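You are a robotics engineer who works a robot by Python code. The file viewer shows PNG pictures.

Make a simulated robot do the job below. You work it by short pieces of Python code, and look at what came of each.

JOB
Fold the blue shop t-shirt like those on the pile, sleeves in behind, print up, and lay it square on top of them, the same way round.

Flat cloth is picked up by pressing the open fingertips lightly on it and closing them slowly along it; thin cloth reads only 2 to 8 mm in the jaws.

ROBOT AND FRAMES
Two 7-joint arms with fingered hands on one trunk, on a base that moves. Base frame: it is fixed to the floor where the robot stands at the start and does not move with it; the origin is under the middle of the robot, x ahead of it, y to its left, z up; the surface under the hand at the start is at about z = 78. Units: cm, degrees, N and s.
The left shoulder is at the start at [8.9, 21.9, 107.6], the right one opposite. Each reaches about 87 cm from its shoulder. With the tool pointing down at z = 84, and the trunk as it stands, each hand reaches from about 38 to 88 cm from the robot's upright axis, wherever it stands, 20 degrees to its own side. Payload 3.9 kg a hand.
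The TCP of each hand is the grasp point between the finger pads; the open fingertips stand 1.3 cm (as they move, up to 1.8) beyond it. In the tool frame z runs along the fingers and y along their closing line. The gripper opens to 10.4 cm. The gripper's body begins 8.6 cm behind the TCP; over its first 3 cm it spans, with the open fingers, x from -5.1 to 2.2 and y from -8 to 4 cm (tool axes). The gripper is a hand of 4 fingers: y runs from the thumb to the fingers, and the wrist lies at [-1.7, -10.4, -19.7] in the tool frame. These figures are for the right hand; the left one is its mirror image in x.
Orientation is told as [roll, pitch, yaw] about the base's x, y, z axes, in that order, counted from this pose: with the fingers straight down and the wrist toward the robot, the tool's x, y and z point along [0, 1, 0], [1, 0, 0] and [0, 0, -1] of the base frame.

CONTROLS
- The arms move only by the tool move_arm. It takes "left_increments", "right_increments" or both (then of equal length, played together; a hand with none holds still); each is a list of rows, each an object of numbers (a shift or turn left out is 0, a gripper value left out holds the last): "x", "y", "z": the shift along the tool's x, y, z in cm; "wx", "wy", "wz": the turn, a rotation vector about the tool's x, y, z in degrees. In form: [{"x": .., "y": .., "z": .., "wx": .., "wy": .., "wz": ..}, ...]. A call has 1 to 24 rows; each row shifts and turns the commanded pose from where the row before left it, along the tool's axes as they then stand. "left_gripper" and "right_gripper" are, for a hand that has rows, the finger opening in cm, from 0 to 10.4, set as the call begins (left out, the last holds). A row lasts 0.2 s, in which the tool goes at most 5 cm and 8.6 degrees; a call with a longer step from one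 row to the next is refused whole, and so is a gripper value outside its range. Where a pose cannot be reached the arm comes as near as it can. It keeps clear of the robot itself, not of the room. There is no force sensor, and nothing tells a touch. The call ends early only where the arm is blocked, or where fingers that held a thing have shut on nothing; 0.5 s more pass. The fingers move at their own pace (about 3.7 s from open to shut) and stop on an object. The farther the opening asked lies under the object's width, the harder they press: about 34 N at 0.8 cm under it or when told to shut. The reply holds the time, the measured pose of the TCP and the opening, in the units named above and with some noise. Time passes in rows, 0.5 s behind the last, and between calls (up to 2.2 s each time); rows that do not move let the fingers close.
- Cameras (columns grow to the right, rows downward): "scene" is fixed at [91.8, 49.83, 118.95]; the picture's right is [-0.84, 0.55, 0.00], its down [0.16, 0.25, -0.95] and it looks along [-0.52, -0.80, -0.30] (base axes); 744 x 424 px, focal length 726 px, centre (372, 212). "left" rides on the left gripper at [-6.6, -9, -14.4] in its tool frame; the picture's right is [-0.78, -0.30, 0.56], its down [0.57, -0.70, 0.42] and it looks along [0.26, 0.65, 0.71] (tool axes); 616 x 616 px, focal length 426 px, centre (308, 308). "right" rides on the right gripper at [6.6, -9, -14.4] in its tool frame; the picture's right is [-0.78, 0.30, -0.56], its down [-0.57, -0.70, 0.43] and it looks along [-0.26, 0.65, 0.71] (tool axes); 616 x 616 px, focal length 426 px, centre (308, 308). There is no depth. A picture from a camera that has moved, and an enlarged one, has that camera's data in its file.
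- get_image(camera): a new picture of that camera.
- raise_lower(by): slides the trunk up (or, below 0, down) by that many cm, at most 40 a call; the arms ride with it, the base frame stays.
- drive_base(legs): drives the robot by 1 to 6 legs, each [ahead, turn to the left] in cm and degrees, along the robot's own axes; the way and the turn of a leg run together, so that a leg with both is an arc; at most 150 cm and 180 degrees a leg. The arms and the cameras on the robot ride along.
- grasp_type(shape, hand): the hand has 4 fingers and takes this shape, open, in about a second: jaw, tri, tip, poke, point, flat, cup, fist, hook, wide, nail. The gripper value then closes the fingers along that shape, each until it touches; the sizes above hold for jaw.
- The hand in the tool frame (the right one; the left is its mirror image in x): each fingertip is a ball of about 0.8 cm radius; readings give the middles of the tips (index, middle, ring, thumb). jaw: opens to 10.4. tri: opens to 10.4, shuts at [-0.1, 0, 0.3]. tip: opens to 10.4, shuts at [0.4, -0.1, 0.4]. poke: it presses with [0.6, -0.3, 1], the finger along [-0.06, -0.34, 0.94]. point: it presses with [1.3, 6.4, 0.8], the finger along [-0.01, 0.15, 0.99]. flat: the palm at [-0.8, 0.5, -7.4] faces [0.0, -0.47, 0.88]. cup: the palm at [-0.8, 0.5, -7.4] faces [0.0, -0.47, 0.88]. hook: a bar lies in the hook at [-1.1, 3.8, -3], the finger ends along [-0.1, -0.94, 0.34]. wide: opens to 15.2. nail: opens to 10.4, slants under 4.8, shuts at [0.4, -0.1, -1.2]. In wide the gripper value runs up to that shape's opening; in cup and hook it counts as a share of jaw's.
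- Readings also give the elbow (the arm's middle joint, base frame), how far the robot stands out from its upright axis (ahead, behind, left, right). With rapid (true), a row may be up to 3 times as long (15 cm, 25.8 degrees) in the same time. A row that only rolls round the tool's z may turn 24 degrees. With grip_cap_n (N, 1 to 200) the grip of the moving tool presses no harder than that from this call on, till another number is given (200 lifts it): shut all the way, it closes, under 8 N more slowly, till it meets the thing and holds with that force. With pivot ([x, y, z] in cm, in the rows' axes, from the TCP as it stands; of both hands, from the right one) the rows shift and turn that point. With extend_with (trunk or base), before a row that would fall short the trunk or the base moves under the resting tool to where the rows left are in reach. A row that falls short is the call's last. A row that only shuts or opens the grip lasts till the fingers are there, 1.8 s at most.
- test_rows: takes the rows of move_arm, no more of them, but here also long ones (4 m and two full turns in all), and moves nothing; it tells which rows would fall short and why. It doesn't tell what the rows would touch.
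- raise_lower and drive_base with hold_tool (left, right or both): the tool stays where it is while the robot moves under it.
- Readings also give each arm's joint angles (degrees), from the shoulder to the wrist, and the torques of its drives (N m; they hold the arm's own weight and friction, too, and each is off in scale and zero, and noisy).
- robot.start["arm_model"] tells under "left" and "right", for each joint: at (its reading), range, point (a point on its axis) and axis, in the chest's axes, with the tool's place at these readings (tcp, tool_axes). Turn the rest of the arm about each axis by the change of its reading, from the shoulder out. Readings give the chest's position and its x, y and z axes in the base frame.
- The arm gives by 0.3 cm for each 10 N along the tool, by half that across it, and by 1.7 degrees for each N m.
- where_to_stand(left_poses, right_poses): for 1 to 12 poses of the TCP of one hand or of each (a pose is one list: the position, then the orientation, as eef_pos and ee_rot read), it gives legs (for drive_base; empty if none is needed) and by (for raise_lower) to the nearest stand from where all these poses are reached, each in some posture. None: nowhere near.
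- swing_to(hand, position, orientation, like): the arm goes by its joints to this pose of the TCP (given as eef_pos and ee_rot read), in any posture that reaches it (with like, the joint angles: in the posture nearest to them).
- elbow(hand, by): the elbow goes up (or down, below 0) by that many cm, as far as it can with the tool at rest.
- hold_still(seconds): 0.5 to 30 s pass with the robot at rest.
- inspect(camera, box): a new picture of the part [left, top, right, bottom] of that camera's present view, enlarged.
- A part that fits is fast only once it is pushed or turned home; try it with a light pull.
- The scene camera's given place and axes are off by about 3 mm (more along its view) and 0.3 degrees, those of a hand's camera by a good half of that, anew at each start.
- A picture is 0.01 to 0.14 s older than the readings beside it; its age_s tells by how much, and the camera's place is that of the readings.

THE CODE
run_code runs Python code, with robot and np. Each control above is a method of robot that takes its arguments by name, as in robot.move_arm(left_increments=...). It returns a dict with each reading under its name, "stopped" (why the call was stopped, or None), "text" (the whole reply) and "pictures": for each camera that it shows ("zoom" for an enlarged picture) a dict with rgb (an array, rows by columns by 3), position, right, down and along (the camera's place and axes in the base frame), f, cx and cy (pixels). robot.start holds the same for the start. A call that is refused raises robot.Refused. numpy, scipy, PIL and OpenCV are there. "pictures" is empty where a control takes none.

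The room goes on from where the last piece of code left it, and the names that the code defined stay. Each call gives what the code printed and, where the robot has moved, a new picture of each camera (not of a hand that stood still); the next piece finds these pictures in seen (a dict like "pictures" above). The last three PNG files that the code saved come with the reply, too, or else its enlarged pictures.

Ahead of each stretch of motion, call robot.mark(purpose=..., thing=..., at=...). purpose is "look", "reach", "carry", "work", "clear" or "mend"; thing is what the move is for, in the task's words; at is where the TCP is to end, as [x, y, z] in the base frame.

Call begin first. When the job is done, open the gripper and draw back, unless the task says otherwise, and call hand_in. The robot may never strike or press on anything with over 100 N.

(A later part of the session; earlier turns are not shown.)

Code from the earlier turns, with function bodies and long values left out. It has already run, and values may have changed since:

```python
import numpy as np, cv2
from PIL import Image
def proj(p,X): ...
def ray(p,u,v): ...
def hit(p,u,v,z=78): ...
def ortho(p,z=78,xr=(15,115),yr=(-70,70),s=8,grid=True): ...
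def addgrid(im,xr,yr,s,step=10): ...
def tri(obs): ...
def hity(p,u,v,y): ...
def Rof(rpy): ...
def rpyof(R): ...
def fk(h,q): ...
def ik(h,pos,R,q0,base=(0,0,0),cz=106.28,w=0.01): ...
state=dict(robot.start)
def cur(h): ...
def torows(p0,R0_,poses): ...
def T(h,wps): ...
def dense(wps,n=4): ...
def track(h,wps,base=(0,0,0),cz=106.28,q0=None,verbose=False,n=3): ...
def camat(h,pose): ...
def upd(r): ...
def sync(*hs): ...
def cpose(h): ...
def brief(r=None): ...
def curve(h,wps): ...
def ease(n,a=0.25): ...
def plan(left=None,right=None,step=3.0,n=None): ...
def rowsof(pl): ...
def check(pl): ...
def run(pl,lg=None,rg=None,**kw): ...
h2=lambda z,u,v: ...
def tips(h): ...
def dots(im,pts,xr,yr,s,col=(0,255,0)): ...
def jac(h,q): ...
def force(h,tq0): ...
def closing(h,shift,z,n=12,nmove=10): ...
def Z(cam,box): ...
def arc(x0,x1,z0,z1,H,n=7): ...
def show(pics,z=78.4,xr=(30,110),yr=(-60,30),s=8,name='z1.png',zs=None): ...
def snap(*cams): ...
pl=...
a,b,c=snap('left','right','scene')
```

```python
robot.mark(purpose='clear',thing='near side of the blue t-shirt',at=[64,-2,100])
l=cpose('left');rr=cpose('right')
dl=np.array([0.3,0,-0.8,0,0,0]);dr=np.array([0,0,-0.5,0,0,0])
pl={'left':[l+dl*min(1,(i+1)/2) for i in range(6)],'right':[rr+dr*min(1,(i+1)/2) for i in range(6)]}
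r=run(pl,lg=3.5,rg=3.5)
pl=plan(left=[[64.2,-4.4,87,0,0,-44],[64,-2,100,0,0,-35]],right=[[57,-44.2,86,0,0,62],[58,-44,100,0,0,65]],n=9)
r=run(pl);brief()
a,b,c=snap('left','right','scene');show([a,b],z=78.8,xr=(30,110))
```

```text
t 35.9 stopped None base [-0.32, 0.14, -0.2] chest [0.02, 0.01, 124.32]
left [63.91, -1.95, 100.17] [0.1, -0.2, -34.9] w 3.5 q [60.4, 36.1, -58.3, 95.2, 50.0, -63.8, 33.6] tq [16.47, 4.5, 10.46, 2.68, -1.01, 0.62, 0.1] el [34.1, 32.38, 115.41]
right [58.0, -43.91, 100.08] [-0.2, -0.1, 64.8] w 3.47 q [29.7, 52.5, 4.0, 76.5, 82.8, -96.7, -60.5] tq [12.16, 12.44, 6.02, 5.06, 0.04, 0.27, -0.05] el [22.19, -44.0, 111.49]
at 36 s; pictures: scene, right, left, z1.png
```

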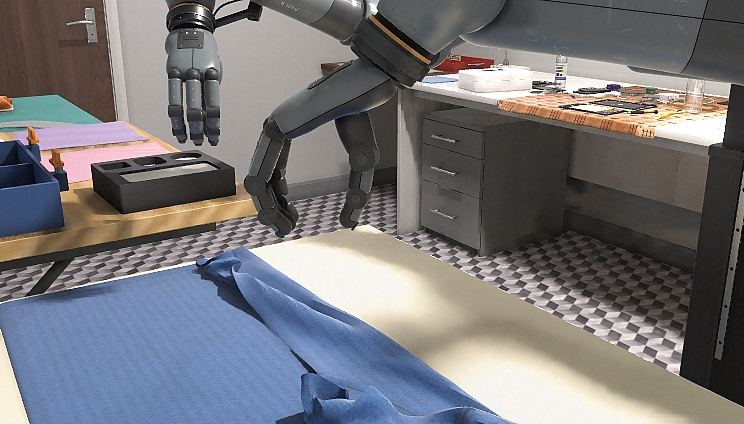

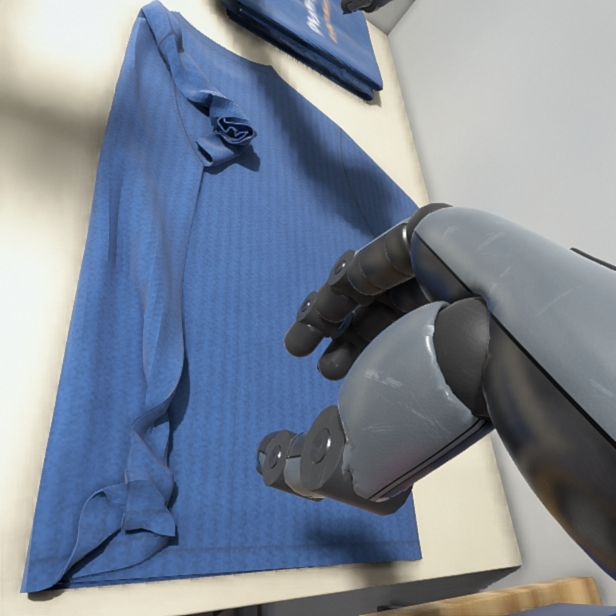

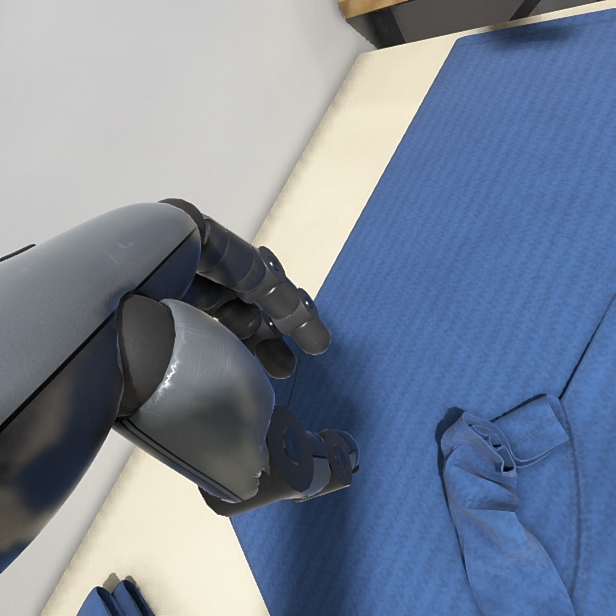

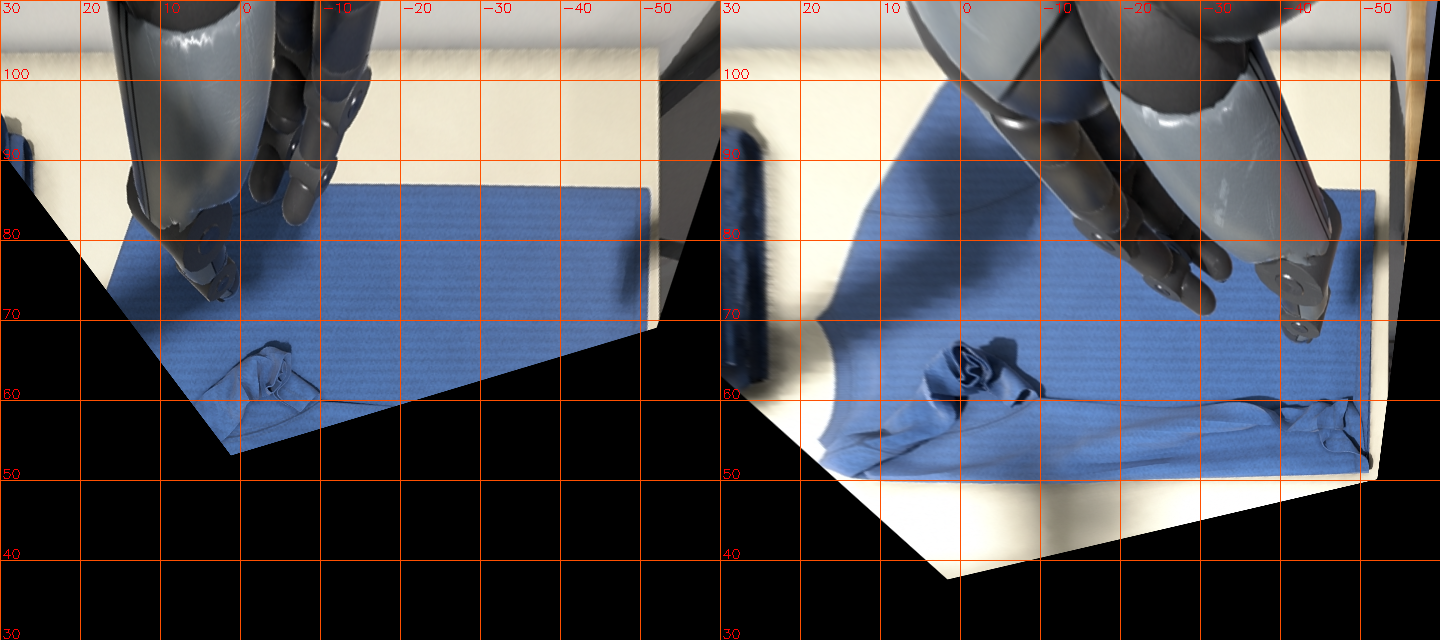

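```python
L5=seen['left'];R5=seen['right'];S5=seen['scene']
zA=Z('right',[95,0,295,200]);zB=Z('left',[400,380,616,596]);zC=Z('right',[10,400,220,610]);zS=Z('scene',[250,330,415,424])
Image.fromarray(np.hstack([zA['rgb'],zB['rgb']])).save('z1.png')
Image.fromarray(np.hstack([zC['rgb'],cv2.resize(zS['rgb'],(1081,616))])).save('z2.png')
show([zA,zB],z=79.5,xr=(42,76),yr=(-15,25),s=18,name='z3.png')
```

```text
at 36 s; pictures: z1.png, z2.png, z3.png
```

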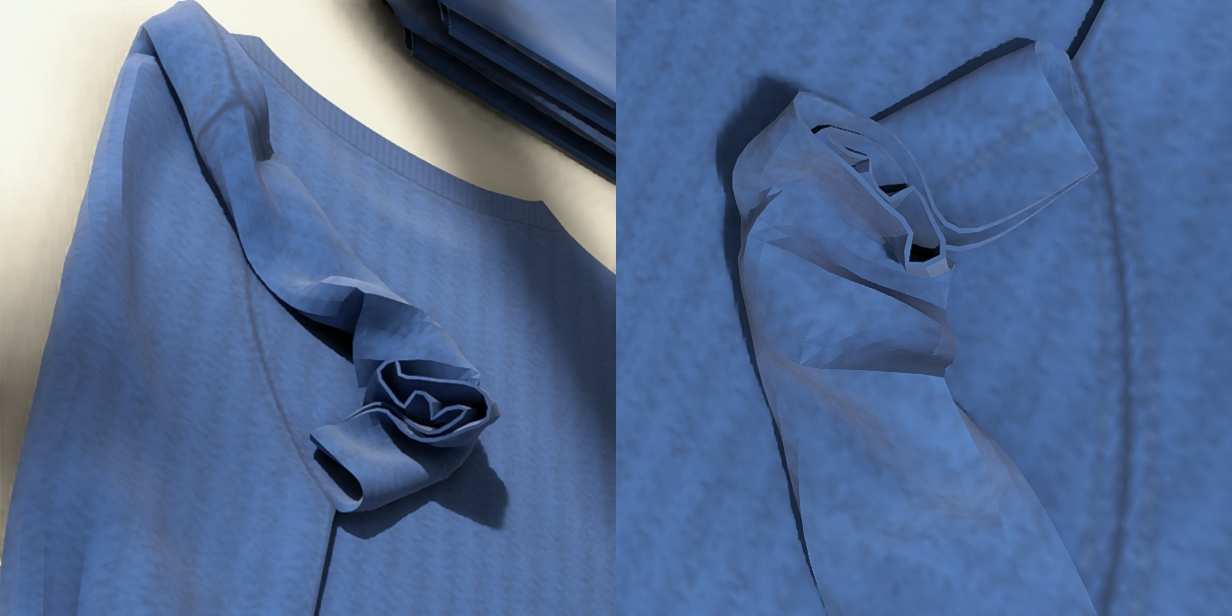

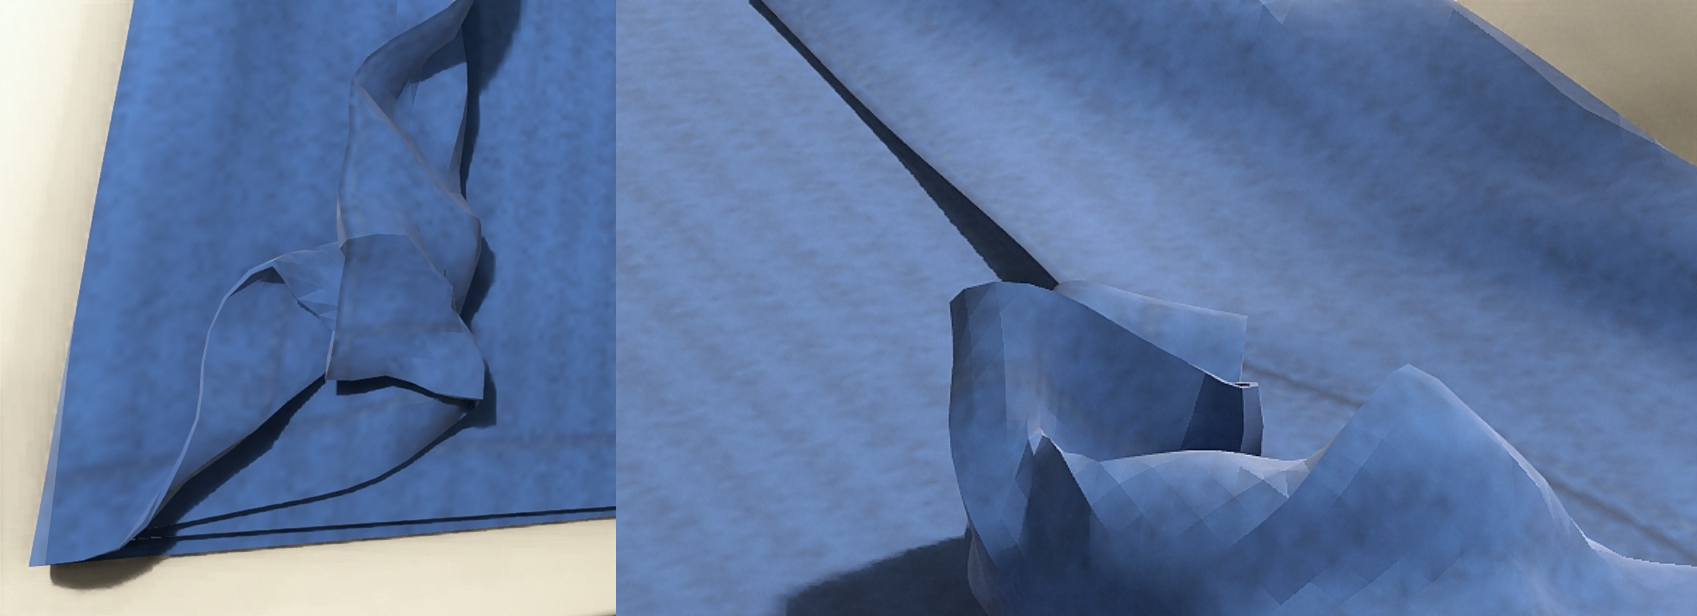

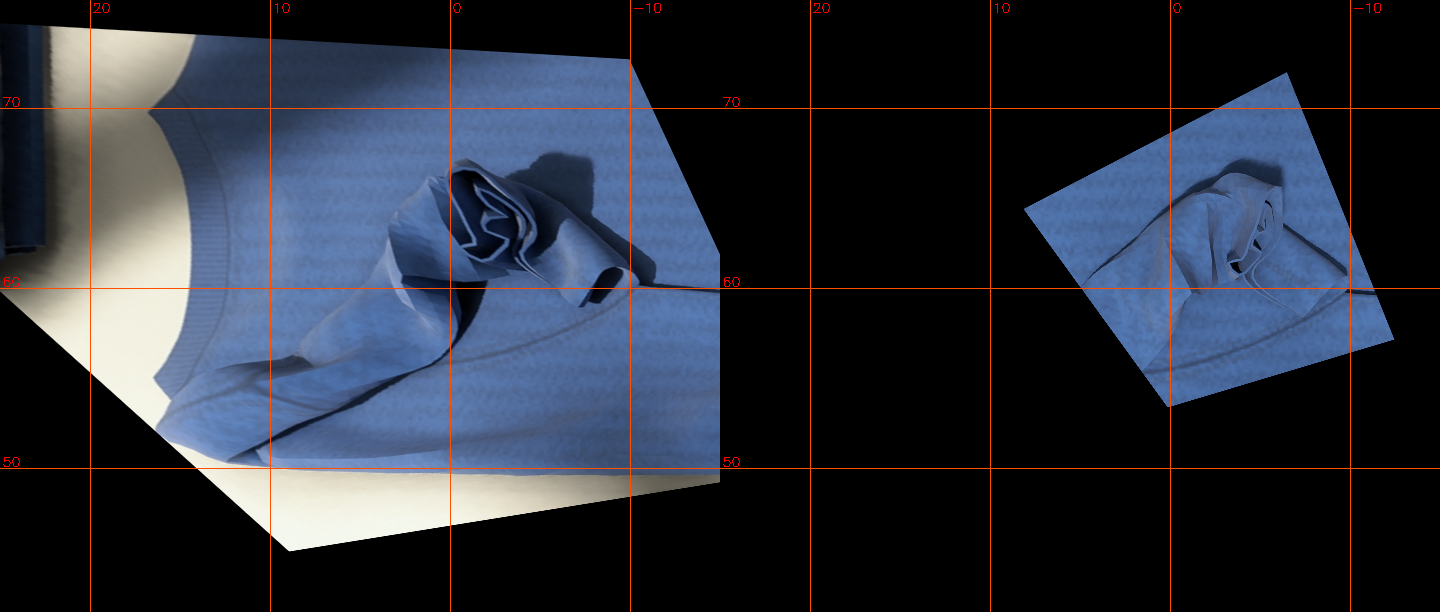

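```python
zA2=Z('right',[185,85,275,175]);zB2=Z('left',[430,395,550,515])
Image.fromarray(np.hstack([zA2['rgb'],zB2['rgb']])).save('z1.png')
k=744/1081
sc=lambda u,v:(zS,(u-616)*k,v*k)
print('lower corner',tri([(zA,312,436),(zB,1097-616,172)]),tri([(zB,1097-616,172),sc(1246,317)]))
print('spiral end',tri([(zA,385,362),(zB,930-616,270)]),tri([(zB,930-616,270),sc(1250,385)]))
print('far bend',tri([(zA,497,412),(zB,797-616,93)]),tri([(zB,797-616,93),sc(952,302)]))
print('ridge peak',tri([(zA,360,288),(zB,946-616,376)]),tri([(zB,946-616,376),sc(1408,366)]))
print('underarm',tri([(zA,335,512),(zB,1072-616,60)]))
```

```text
lower corner (array([58.69698682, -7.30737639, 79.57013764]), [0.3187171474687057, 0.31871714746869434]) (array([58.07645207, -7.01343394, 80.48953579]), [0.18929922325980242, 0.18929922325981666])
spiral end (array([60.84369362, -3.33111134, 81.11214113]), [0.33237810680274393, 0.33237810680272223]) (array([60.22472633, -3.19517406, 81.89232591]), [0.1209046067598679, 0.12090460675985872])
far bend (array([64.77692696, -5.75299369, 82.99033975]), [0.3769064391265673, 0.3769064391265824]) (array([64.01274101, -5.49978312, 83.41322141]), [0.24349450935872785, 0.24349450935872627])
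ridge peak (array([59.34080734, -1.3425215 , 82.27213467]), [0.20792317439204408, 0.20792317439203858]) (array([58.85930569, -1.20748232, 82.76569092]), [0.21398039174610886, 0.21398039174612116])
underarm (array([60.16142922, -9.87166322, 78.77802254]), [0.24222340449087326, 0.2422234044908527])
at 36 s; pictures: z1.png
```

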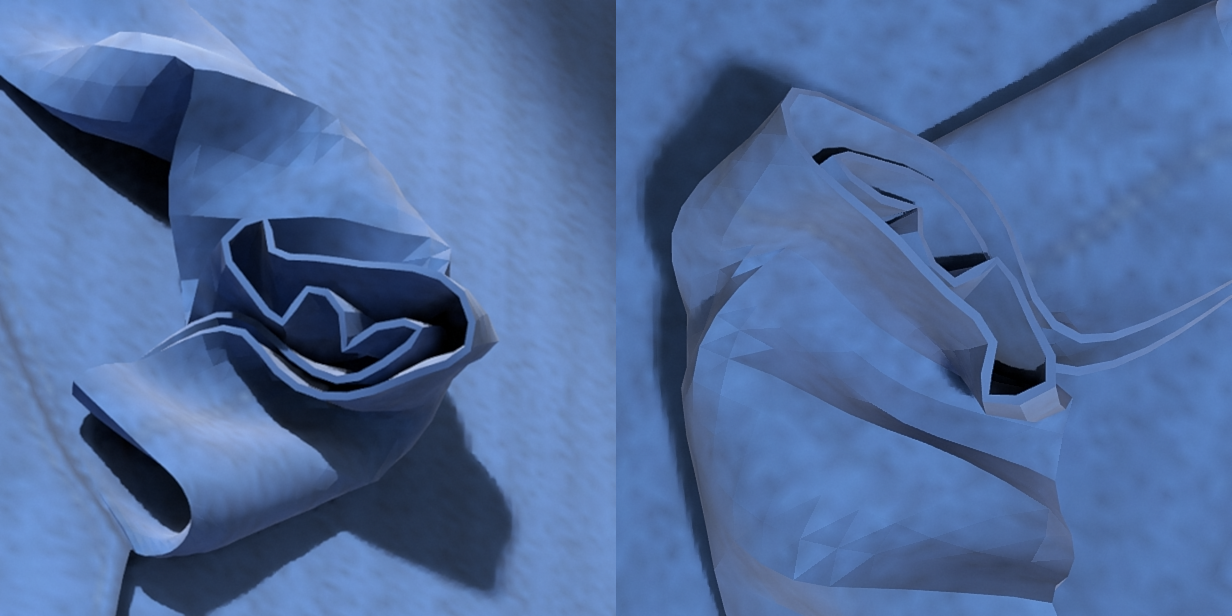

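```python
robot.mark(purpose='mend',thing='bunched near sleeve of the blue t-shirt',at=[60.3,-1.4,86])
r=upd(robot.grasp_type(shape='tip',hand='left'));print(state['left_fingertips'],state['left_gripper_width'])
pl=plan(left=[[61.2,-1.5,91,0,0,8],[60.2,-1.3,86,0,0,20]],n=12);check(pl)
r=run(pl,lg=4.2);brief();print(state['left_fingertips']);print(tips('left').round(1))
```

```text
[[-1.22, 5.7, 0.27], [1.08, -0.39, -4.3], [2.98, -0.71, -4.91], [-0.02, -5.92, 0.09]] 9.58
left 12 rows, max step 2.0 5.64
every row is in reach
left fingertips at the last pose, as now bent (base frame): [[65.9, -0.5, 85.9], [59.4, -0.5, 90.7], [58.4, 1.2, 91.5], [54.5, -3.4, 86.1]]
t 40.0 stopped None base [-0.32, 0.14, -0.2] chest [0.02, 0.01, 124.29]
left [60.09, -1.36, 86.18] [-0.1, 0.0, 19.9] w 4.15 q [49.2, 20.3, -68.9, 85.0, 15.7, -85.4, 93.5] tq [14.28, 0.69, 8.03, 3.95, -1.38, 0.07, 0.06] el [31.19, 26.3, 107.3]
right [58.01, -43.92, 100.07] [-0.1, -0.1, 64.8] w 3.47 q [29.7, 52.5, 4.0, 76.4, 82.9, -96.7, -60.5] tq [12.52, 12.63, 6.3, 5.26, 0.01, 0.26, -0.06] el [22.21, -43.9, 111.5]
[[-0.91, 2.83, 0.43], [1.04, -0.23, -4.63], [3.02, -0.77, -5.33], [0.01, -3.0, 0.3]]
[[63.1 -1.3 85.8]
 [59.5 -0.5 90.8]
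 [58.3  1.2 91.5]
 [57.3 -2.4 85.9]]
at 40 s; pictures: scene, left
```

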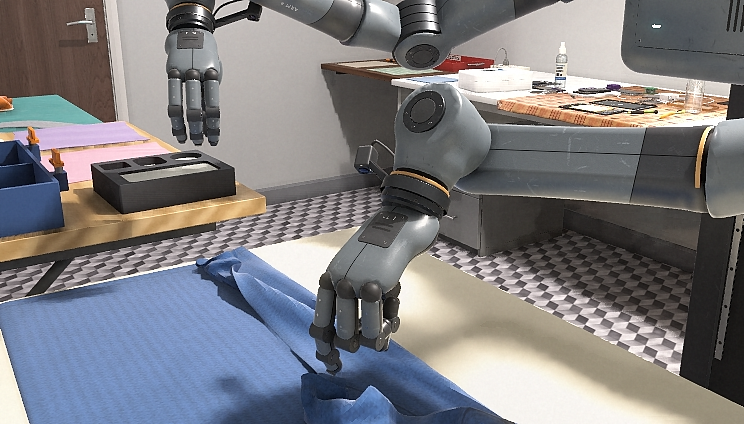

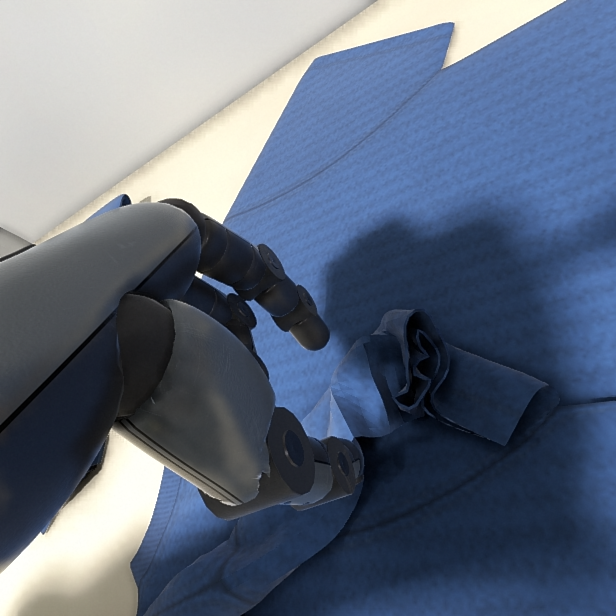

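```python
L6=seen['left'];zD=Z('left',[290,290,490,490])
im=zD['rgb'].copy()
for p in tips('left')[[0,3]]:
    for z in (81.8,80.6):
        uv,d=proj(zD,[p[0],p[1],z]);cv2.circle(im,tuple(int(x) for x in uv),int(0.8*zD['f']/d),(0,255,0),1)
for X in ([60.8,-3.3,81.2],[59.3,-1.3,82.3],[64.8,-5.75,83],[58.7,-7.3,79.6]):
    uv,d=proj(zD,X);cv2.circle(im,tuple(int(x) for x in uv),4,(255,0,0),-1)
Image.fromarray(np.hstack([im,np.clip(zD['rgb']*2.0,0,255).astype(np.uint8)])).save('z1.png')
show([L6],z=78.4,xr=(70,110),yr=(-25,25),s=14,name='z2.png')
```

```text
at 40 s; pictures: z1.png, z2.png
```

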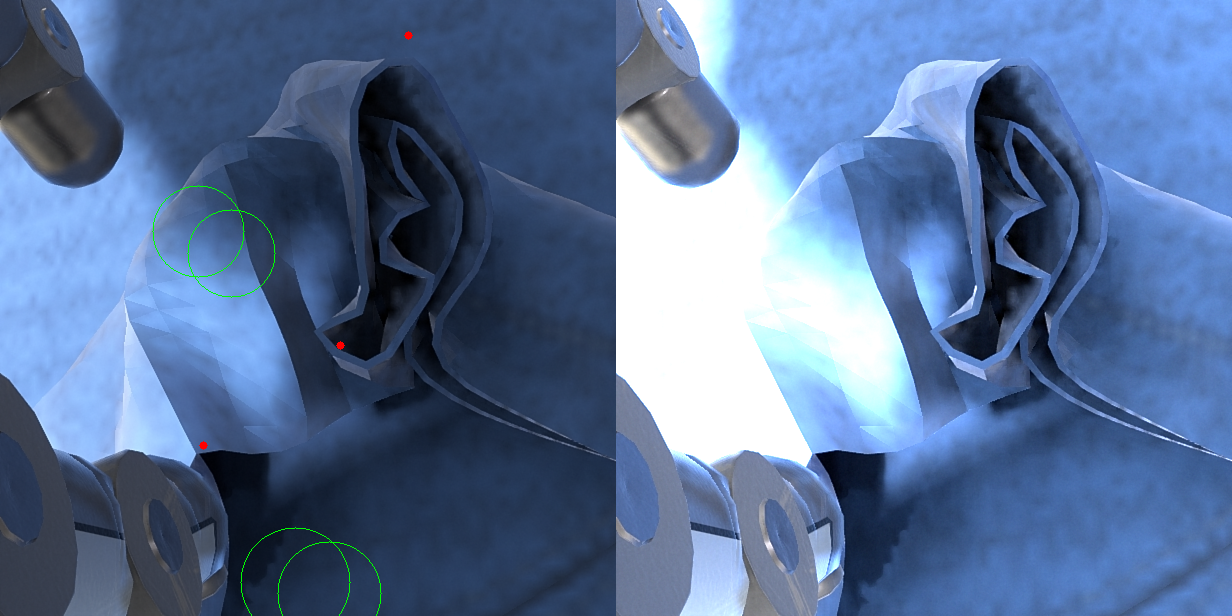

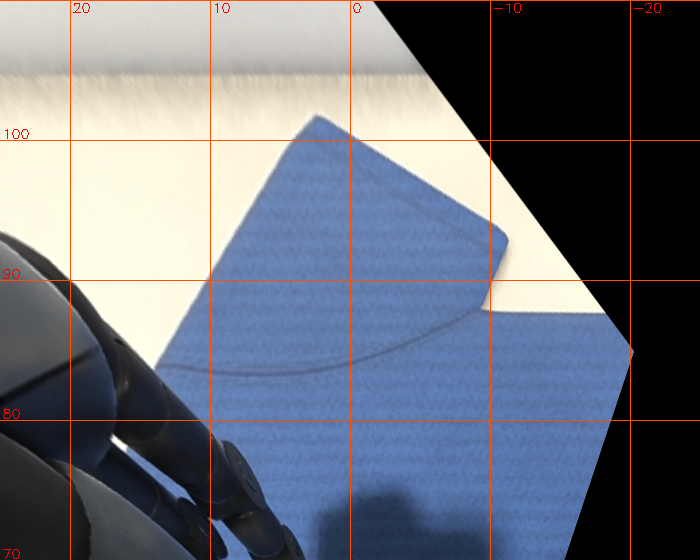

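```python
robot.mark(purpose='mend',thing='bunched near sleeve of the blue t-shirt',at=[60.2,-1.6,81])
r=run(plan(left=[[60.2,-1.6,80.9,0,0,20]],n=5))
r=run({'left':[cpose('left')]*9},lg=0);brief();print(state['left_fingertips'])
zD=Z('left',[260,290,460,490]);Image.fromarray(np.clip(zD['rgb']*1.5,0,255).astype(np.uint8)).save('z1.png')
```

```text
t 45.4 stopped None base [-0.32, 0.14, -0.2] chest [0.02, 0.0, 124.3]
left [60.17, -1.69, 81.05] [-0.1, -0.1, 19.8] w 0.0 q [47.9, 17.4, -73.0, 77.1, 13.8, -78.8, 96.3] tq [13.96, 0.42, 7.54, 4.2, -1.33, -0.06, 0.11] el [30.59, 25.01, 106.21]
right [58.02, -43.92, 100.06] [-0.1, -0.1, 64.8] w 3.47 q [29.7, 52.5, 4.0, 76.4, 82.9, -96.7, -60.6] tq [12.79, 12.61, 5.64, 5.37, 0.04, 0.27, -0.01] el [22.21, -43.9, 111.5]
[[-0.51, -1.7, -0.6], [1.1, 0.19, -5.12], [3.0, -0.39, -6.4], [0.48, 1.19, -0.59]]
at 45 s; pictures: scene, left, z1.png
```

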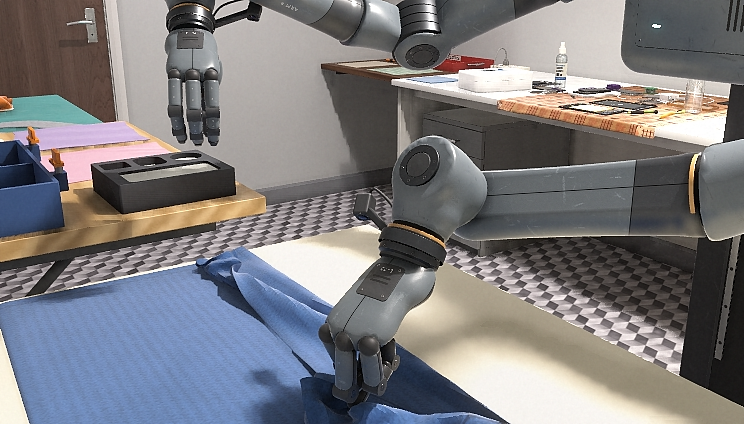

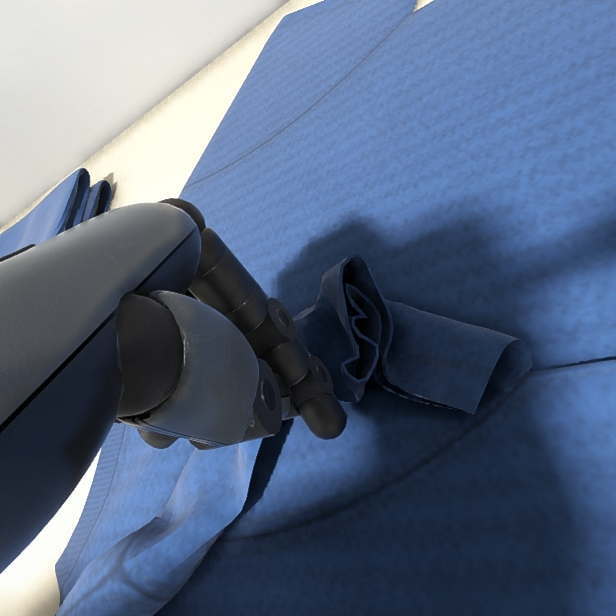

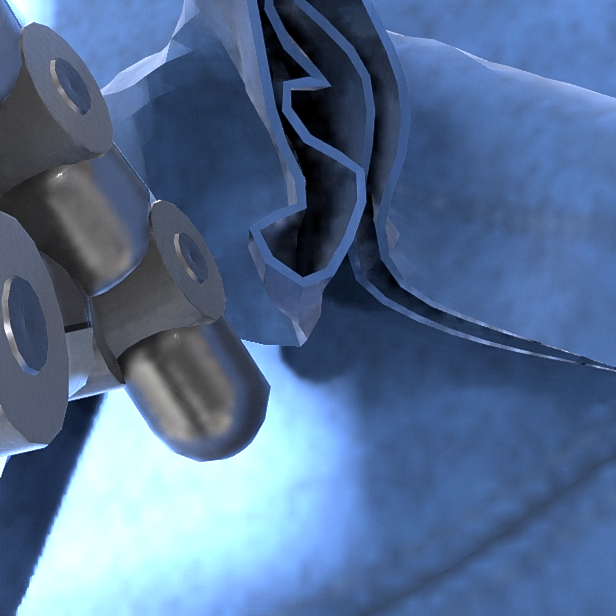

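```python
a=Z('right',[160,60,280,180]);b=Z('scene',[280,340,430,424])
Image.fromarray(np.hstack([np.clip(a['rgb']*1.3,0,255).astype(np.uint8),cv2.resize(b['rgb'],(1081,616))])).save('z1.png')
print(tips('left').round(1))
```

```text
[[58.7 -2.7 81.6]
 [60.  -0.6 86.2]
 [58.8  1.  87.4]
 [61.1 -0.8 81.6]]
at 45 s; pictures: z1.png
```

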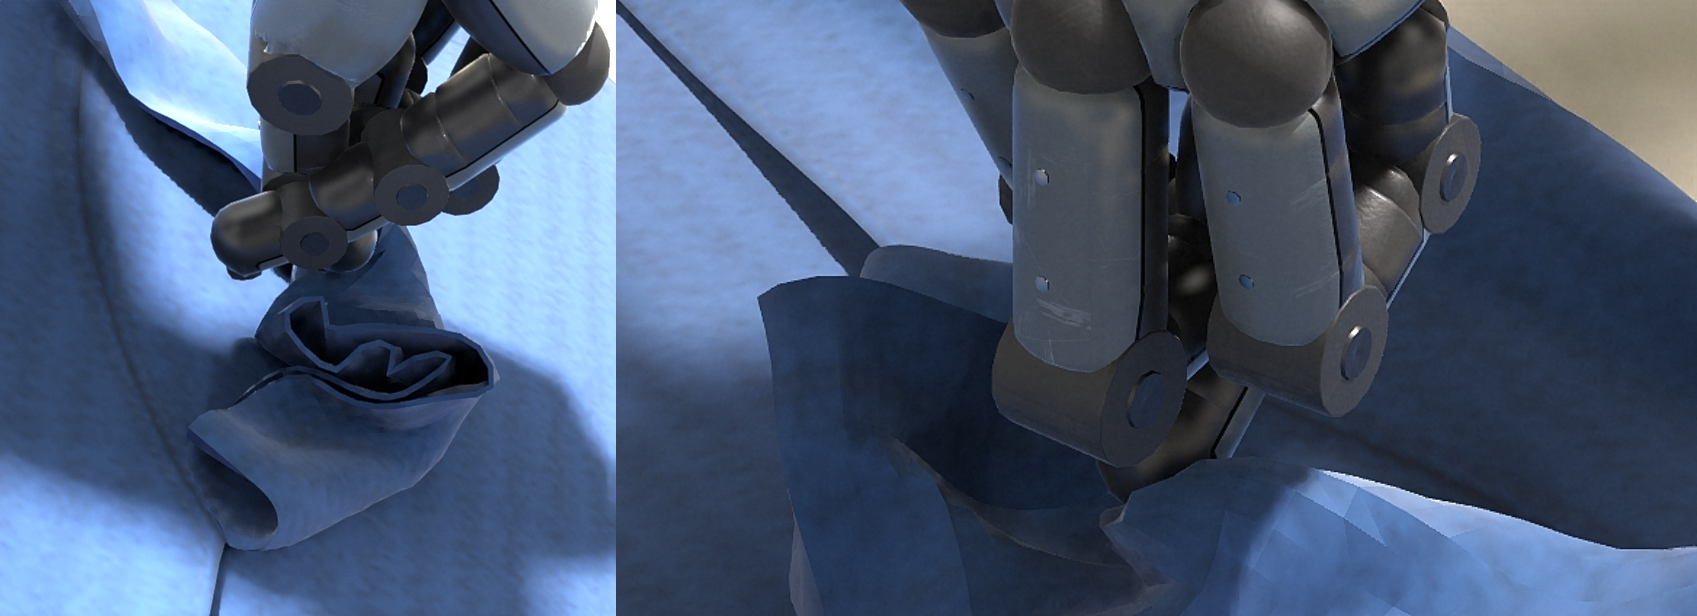

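```python
robot.mark(purpose='mend',thing='bunched near sleeve of the blue t-shirt',at=[64.5,-6,88])
r=run(plan(left=[[60.2,-1.6,85.5,0,0,20]],n=7),lg=3.5)
pl=plan(left=[[62,6,96,0,0,12],[70,24,104,0,0,0]],right=[[60,-30,99,0,-4,65],[64,-10,93,0,-10,65],[64.5,-6,88,0,-12,65]],n=17)
check(pl)
print(T('right',[[60,-30,99,0,-4,65],[64.5,-6,88,0,-12,65],[64.5,-5.5,82.5,0,-12,65],[70,-2.3,81,0,-15,55]]))
r=run(pl,rg=4.5);brief();print(tips('right').round(1))
```

```text
left 17 rows, max step 2.6 1.51
right 17 rows, max step 3.21 0.88
every row is in reach
left fingertips at the last pose, as now bent (base frame): [[72.3, 23.0, 103.8], [69.6, 25.0, 108.8], [69.2, 26.9, 109.6], [67.3, 23.9, 103.9]]
right fingertips at the last pose, as now bent (base frame): [[64.8, -3.2, 88.2], [66.6, -4.0, 88.2], [68.5, -5.0, 88.6], [63.5, -8.1, 87.3]]
every row is in reach
right fingertips at the last pose, as now bent (base frame): [[70.5, 0.4, 81.3], [72.2, -0.8, 81.3], [73.8, -2.1, 81.7], [68.4, -4.2, 80.1]]
t 51.1 stopped None base [-0.32, 0.14, -0.2] chest [0.02, 0.04, 124.31]
left [69.99, 24.01, 104.13] [0.1, -0.1, -0.1] w 3.53 q [51.7, 55.3, -44.1, 93.6, 48.8, -70.4, 44.0] tq [16.08, 9.64, 10.54, 2.32, -1.1, 0.47, 0.12] el [28.8, 41.5, 117.31]
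right [64.52, -5.82, 88.09] [-0.1, -11.9, 65.0] w 4.28 q [33.1, 20.5, -22.4, 80.9, 62.3, -64.0, -41.1] tq [14.0, 3.12, 4.73, 7.55, -0.09, 0.6, 0.0] el [26.2, -29.39, 103.09]
[[64.9 -2.7 88.3]
 [66.7 -3.5 88.3]
 [68.7 -4.6 88.7]
 [63.2 -8.5 87.1]]
at 51 s; pictures: scene, right, left
```

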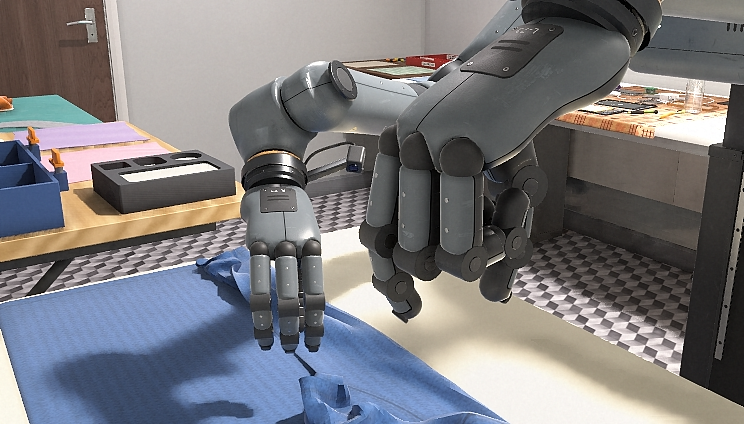

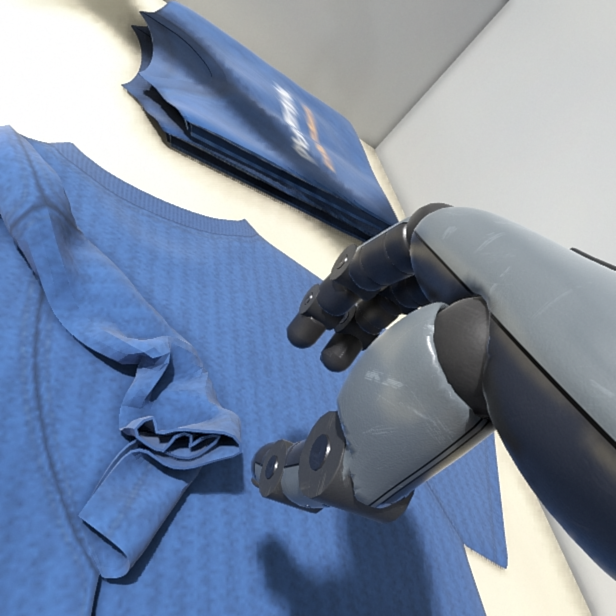

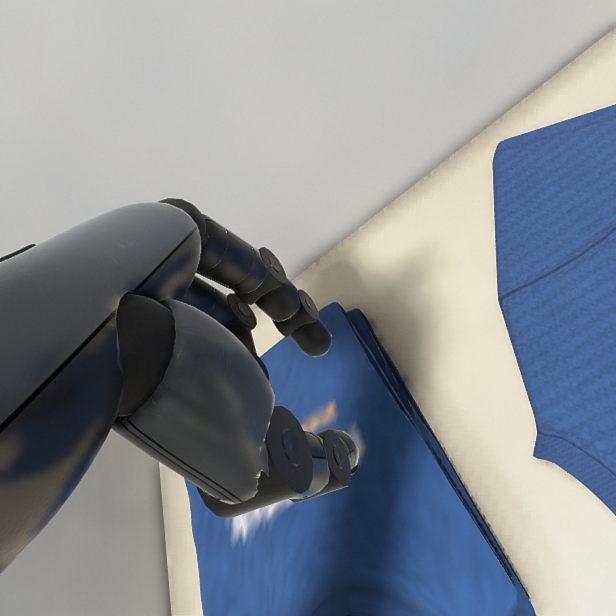

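```python
R7=seen['right'];zE=Z('right',[90,310,310,530]);zS=Z('scene',[270,356,390,424])
print(zS['rgb'].shape)
im=zE['rgb'].copy()
for X in ([64.8,-5.75,83],[60.8,-3.3,81.2],[58.7,-7.3,79.6],[60.16,-9.87,78.8]):
    uv,d=proj(zE,X);cv2.circle(im,tuple(int(x) for x in uv),4,(255,0,0),-1)
Image.fromarray(np.hstack([im,np.pad(zS['rgb'],((0,616-zS['rgb'].shape[0]),(0,0),(0,0)))])).save('z1.png')
```

```text
(424, 744, 3)
at 51 s; pictures: z1.png
```

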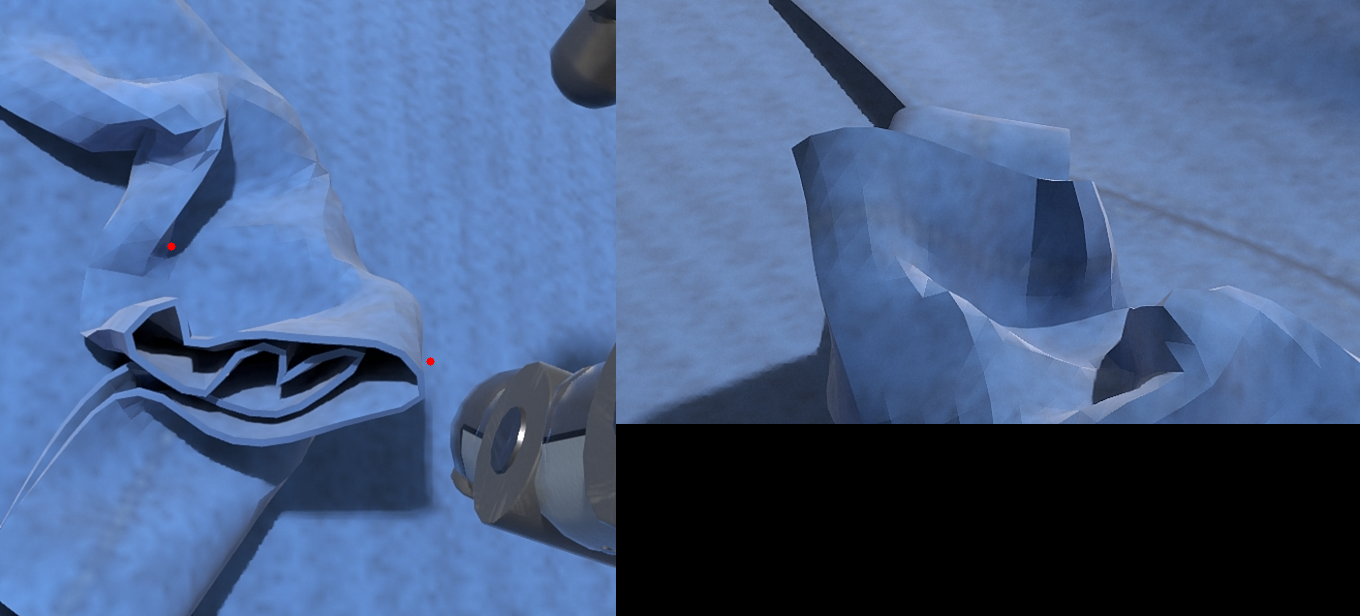

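```python
print(tri([(zE,420,385),(zS,795-616,150)]),tri([(zE,150,305),(zS,1060-616,180)]))
robot.mark(purpose='mend',thing='bunched near sleeve of the blue t-shirt',at=[64.2,-5.5,81.5])
r=run(plan(right=[[64.2,-5.5,81.5,0,-12,68]],n=5))
r=run({'right':[cpose('right')]*8},rg=0);brief();print(state['right_fingertips'])
zE=Z('right',[170,280,390,500]);Image.fromarray(zE['rgb']).save('z1.png')
```

```text
(array([64.24070764, -5.95249091, 82.87934937]), [0.40816281349530076, 0.4081628134953109]) (array([60.13998848, -4.52670707, 81.62587153]), [0.22852559749733875, 0.2285255974973472])
t 56.1 stopped None base [-0.32, 0.14, -0.2] chest [0.03, 0.03, 124.31]
left [69.97, 23.96, 104.16] [0.0, 0.0, 0.0] w 3.53 q [51.8, 55.3, -44.1, 93.5, 48.9, -70.5, 44.1] tq [15.62, 10.26, 10.47, 2.49, -1.15, 0.56, 0.13] el [28.8, 41.5, 117.31]
right [64.25, -5.39, 81.65] [0.0, -11.8, 67.8] w 0.0 q [33.7, 17.4, -24.0, 69.7, 65.9, -59.5, -52.1] tq [14.48, 2.26, 3.91, 7.27, -0.03, 0.42, -0.07] el [26.4, -27.81, 102.79]
[[0.69, 0.31, 0.41], [-1.09, 0.2, 0.4], [-2.94, 0.08, -0.04], [-0.08, -0.97, 0.33]]
at 56 s; pictures: scene, right, z1.png
```

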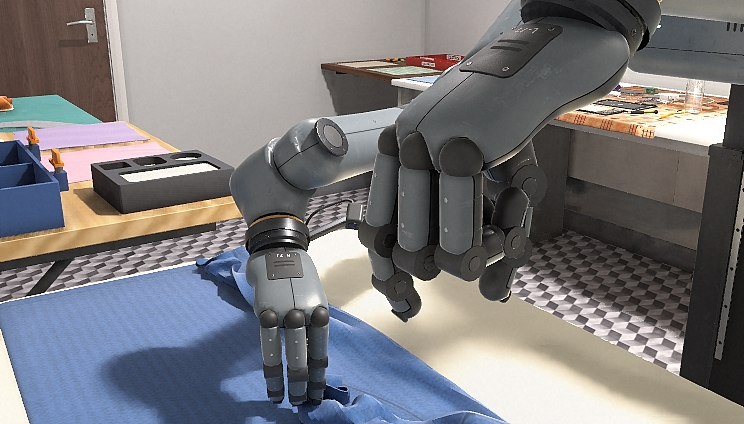

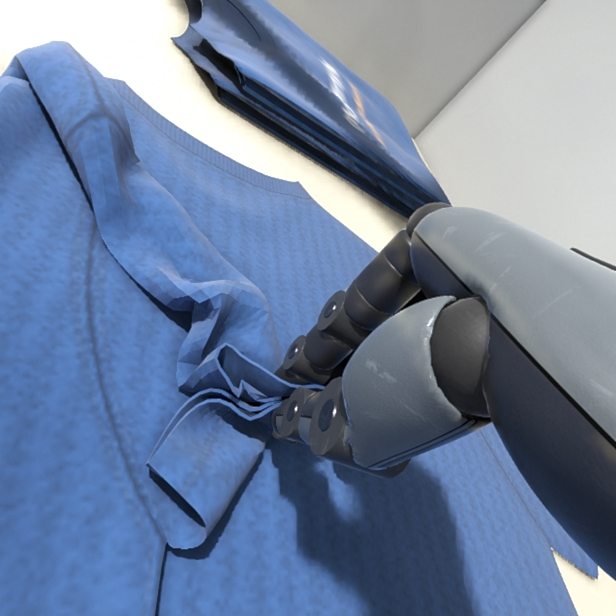

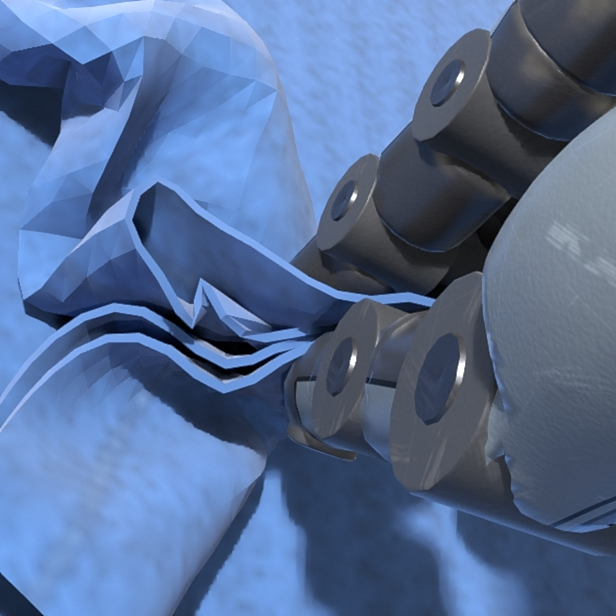

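```python
robot.mark(purpose='mend',thing='untwist the near sleeve of the blue t-shirt',at=[67.5,-3.3,82.3])
pl=plan(right=[[65,-5,85,0,-8,45],[66,-4.3,85,0,-5,0],[67.5,-3.3,82.5,0,-5,-30]],n=18);check(pl)
r=run(pl);brief()
zS=Z('scene',[200,290,440,424]);Image.fromarray(zS['rgb']).save('z1.png')
```

```text
right 18 rows, max step 0.93 6.74
every row is in reach
right fingertips at the last pose, as now bent (base frame): [[68.1, -2.7, 82.3], [67.1, -4.2, 82.2], [66.1, -5.7, 82.6], [66.6, -2.8, 82.2]]
t 60.2 stopped None base [-0.32, 0.14, -0.2] chest [0.03, 0.03, 124.3]
left [69.98, 23.95, 104.16] [0.0, 0.0, 0.0] w 3.53 q [51.8, 55.3, -44.1, 93.6, 48.9, -70.5, 44.1] tq [15.64, 10.42, 10.33, 2.5, -1.13, 0.55, 0.11] el [28.79, 41.48, 117.19]
right [67.5, -3.19, 82.6] [0.0, -5.0, -30.1] w 0.0 q [43.0, 4.7, -49.8, 57.3, -6.1, -76.2, 86.4] tq [14.85, -1.68, 3.79, 6.26, -1.0, 0.1, 0.02] el [28.69, -19.6, 104.2]
at 60 s; pictures: scene, right, z1.png
```

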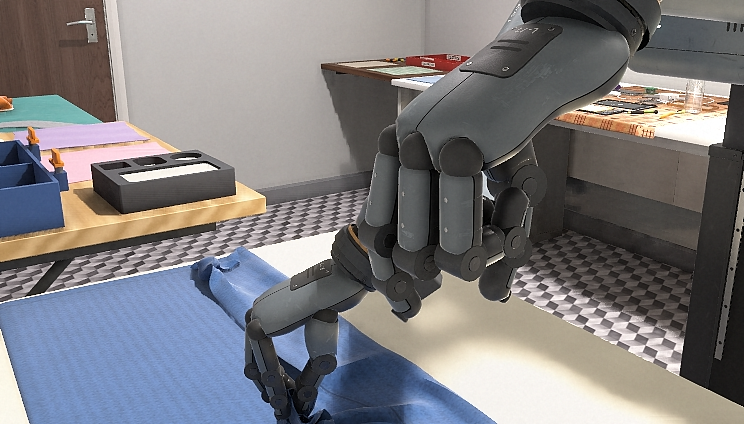

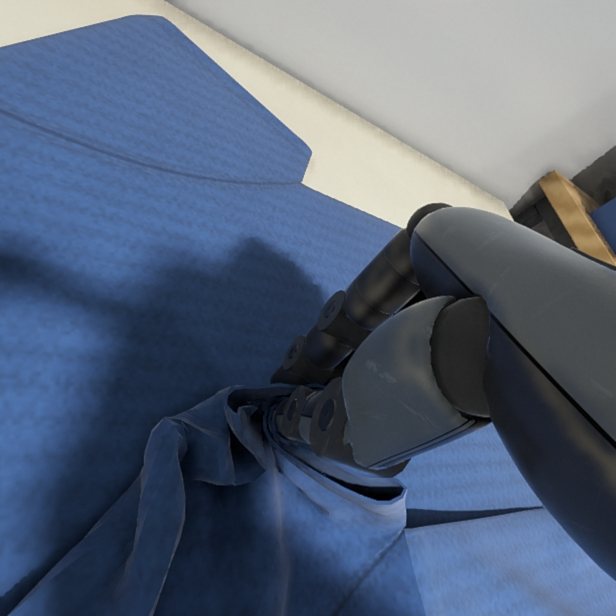

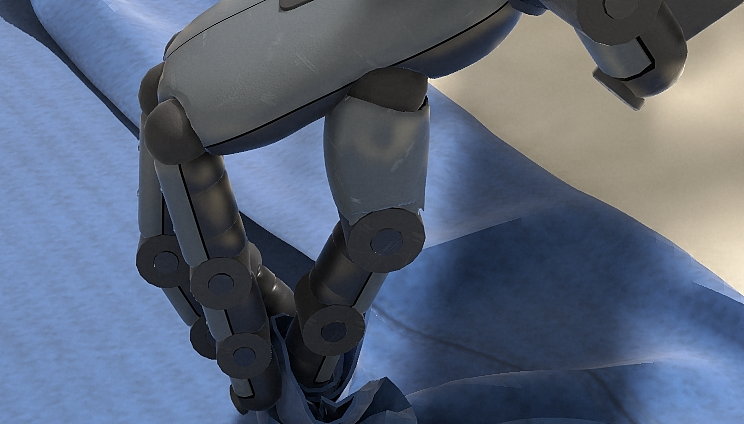

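```python
robot.mark(purpose='clear',thing='near sleeve of the blue t-shirt',at=[64,-22,100])
p=cpose('right');p[2]=81.8;p[0]+=0.5
r=run(plan(right=[p],n=6),rg=3.5)
pl=plan(right=[[68,-3.6,87,0,-3,-28],[65,-14,97,0,0,5],[62,-24,101,0,0,45]],n=14);check(pl)
r=run(pl);brief()
a,b=snap('right','scene');show([a,b],zs=[78.9,79.4],xr=(35,105))
```

```text
right 14 rows, max step 3.63 8.83
every row is in reach
right fingertips at the last pose, as now bent (base frame): [[63.1, -21.4, 100.7], [64.6, -22.8, 100.7], [66.0, -24.3, 101.1], [60.1, -25.7, 100.8]]
Traceback (most recent call last):
  File "code35", line 6, in <module>
    r=run(pl);brief()
  File "code8", line 46, in run
    r=upd(robot.move_arm(**a,**kw))
          ~~~~~~~~~~~~~~^^^^^^^^^^
Refused: row 6 steps farther than a row can; nothing moved
at 63 s; pictures: scene, right
```

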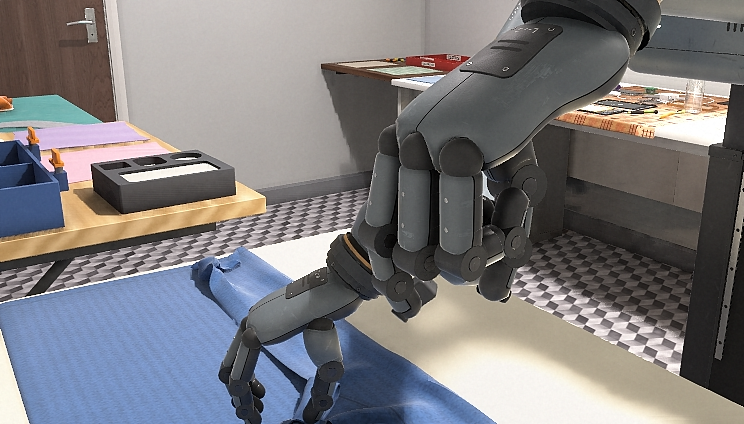

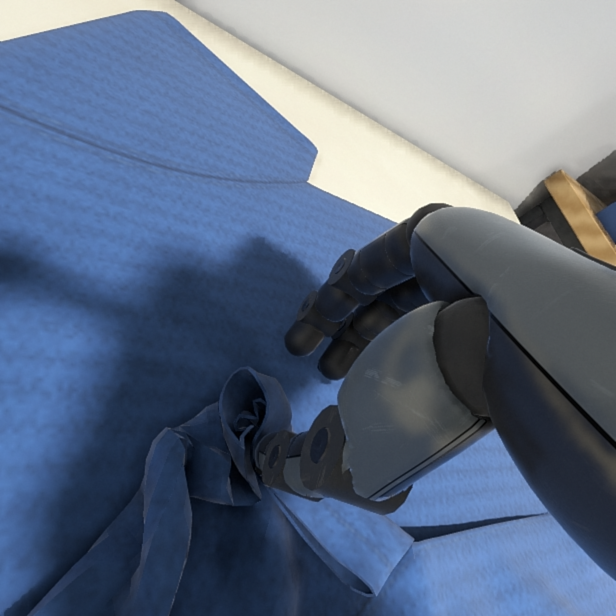

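```python
def plan(left=None,right=None,step=3.0,n=None):
    cs={h:curve(h,w) for h,w in(('left',left),('right',right)) if w is not None}
    if n is None: n=max(2,int(np.ceil(max(c[1] for c in cs.values())/step)))
    while True:
        pl={h:c[0](ease(n)) for h,c in cs.items()}
        ok=all(np.linalg.norm([r['x'],r['y'],r['z']])<4.8 and np.linalg.norm([r['wx'],r['wy'],r['wz']])<8.3 for rw in rowsof(pl).values() for r in rw)
        if ok: return pl
        n+=1
robot.mark(purpose='mend',thing='smooth the near sleeve of the blue t-shirt',at=[61,-4,90])
pl=plan(right=[[68,-3.6,87,0,-3,-28],[65,-4,90.5,0,-3,0],[61,-4,90,0,-5,30]],n=13);check(pl)
r=run(pl);brief()
zF=Z('right',[0,230,380,610]);zS=Z('scene',[250,330,490,424])
Image.fromarray(np.hstack([np.clip(zF['rgb']*1.25,0,255).astype(np.uint8),np.pad(zS['rgb'],((0,616-424),(0,0),(0,0)))])).save('z1.png')
a,b=snap('right','scene');show([a,b],zs=[79.3,79.4],xr=(40,90),yr=(-55,25),s=10,name='z2.png')
```

```text
right 13 rows, max step 2.36 7.79
every row is in reach
right fingertips at the last pose, as now bent (base frame): [[62.7, -1.8, 89.9], [63.8, -3.5, 89.9], [64.8, -5.4, 90.3], [58.8, -5.2, 89.6]]
t 66.2 stopped None base [-0.32, 0.14, -0.2] chest [0.02, 0.02, 124.25]
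left [69.97, 23.94, 104.16] [0.0, 0.0, 0.0] w 3.53 q [51.8, 55.3, -44.0, 93.6, 48.9, -70.6, 44.0] tq [15.75, 10.12, 10.32, 2.47, -1.2, 0.56, 0.12] el [28.79, 41.48, 117.19]
right [61.02, -3.93, 90.08] [-0.1, -5.3, 30.0] w 3.5 q [32.7, 32.8, -46.4, 101.0, 27.2, -59.2, 28.8] tq [12.67, 2.01, 6.95, 5.87, -0.68, 0.68, -0.07] el [25.2, -34.41, 104.4]
at 66 s; pictures: scene, right, z1.png, z2.png
```

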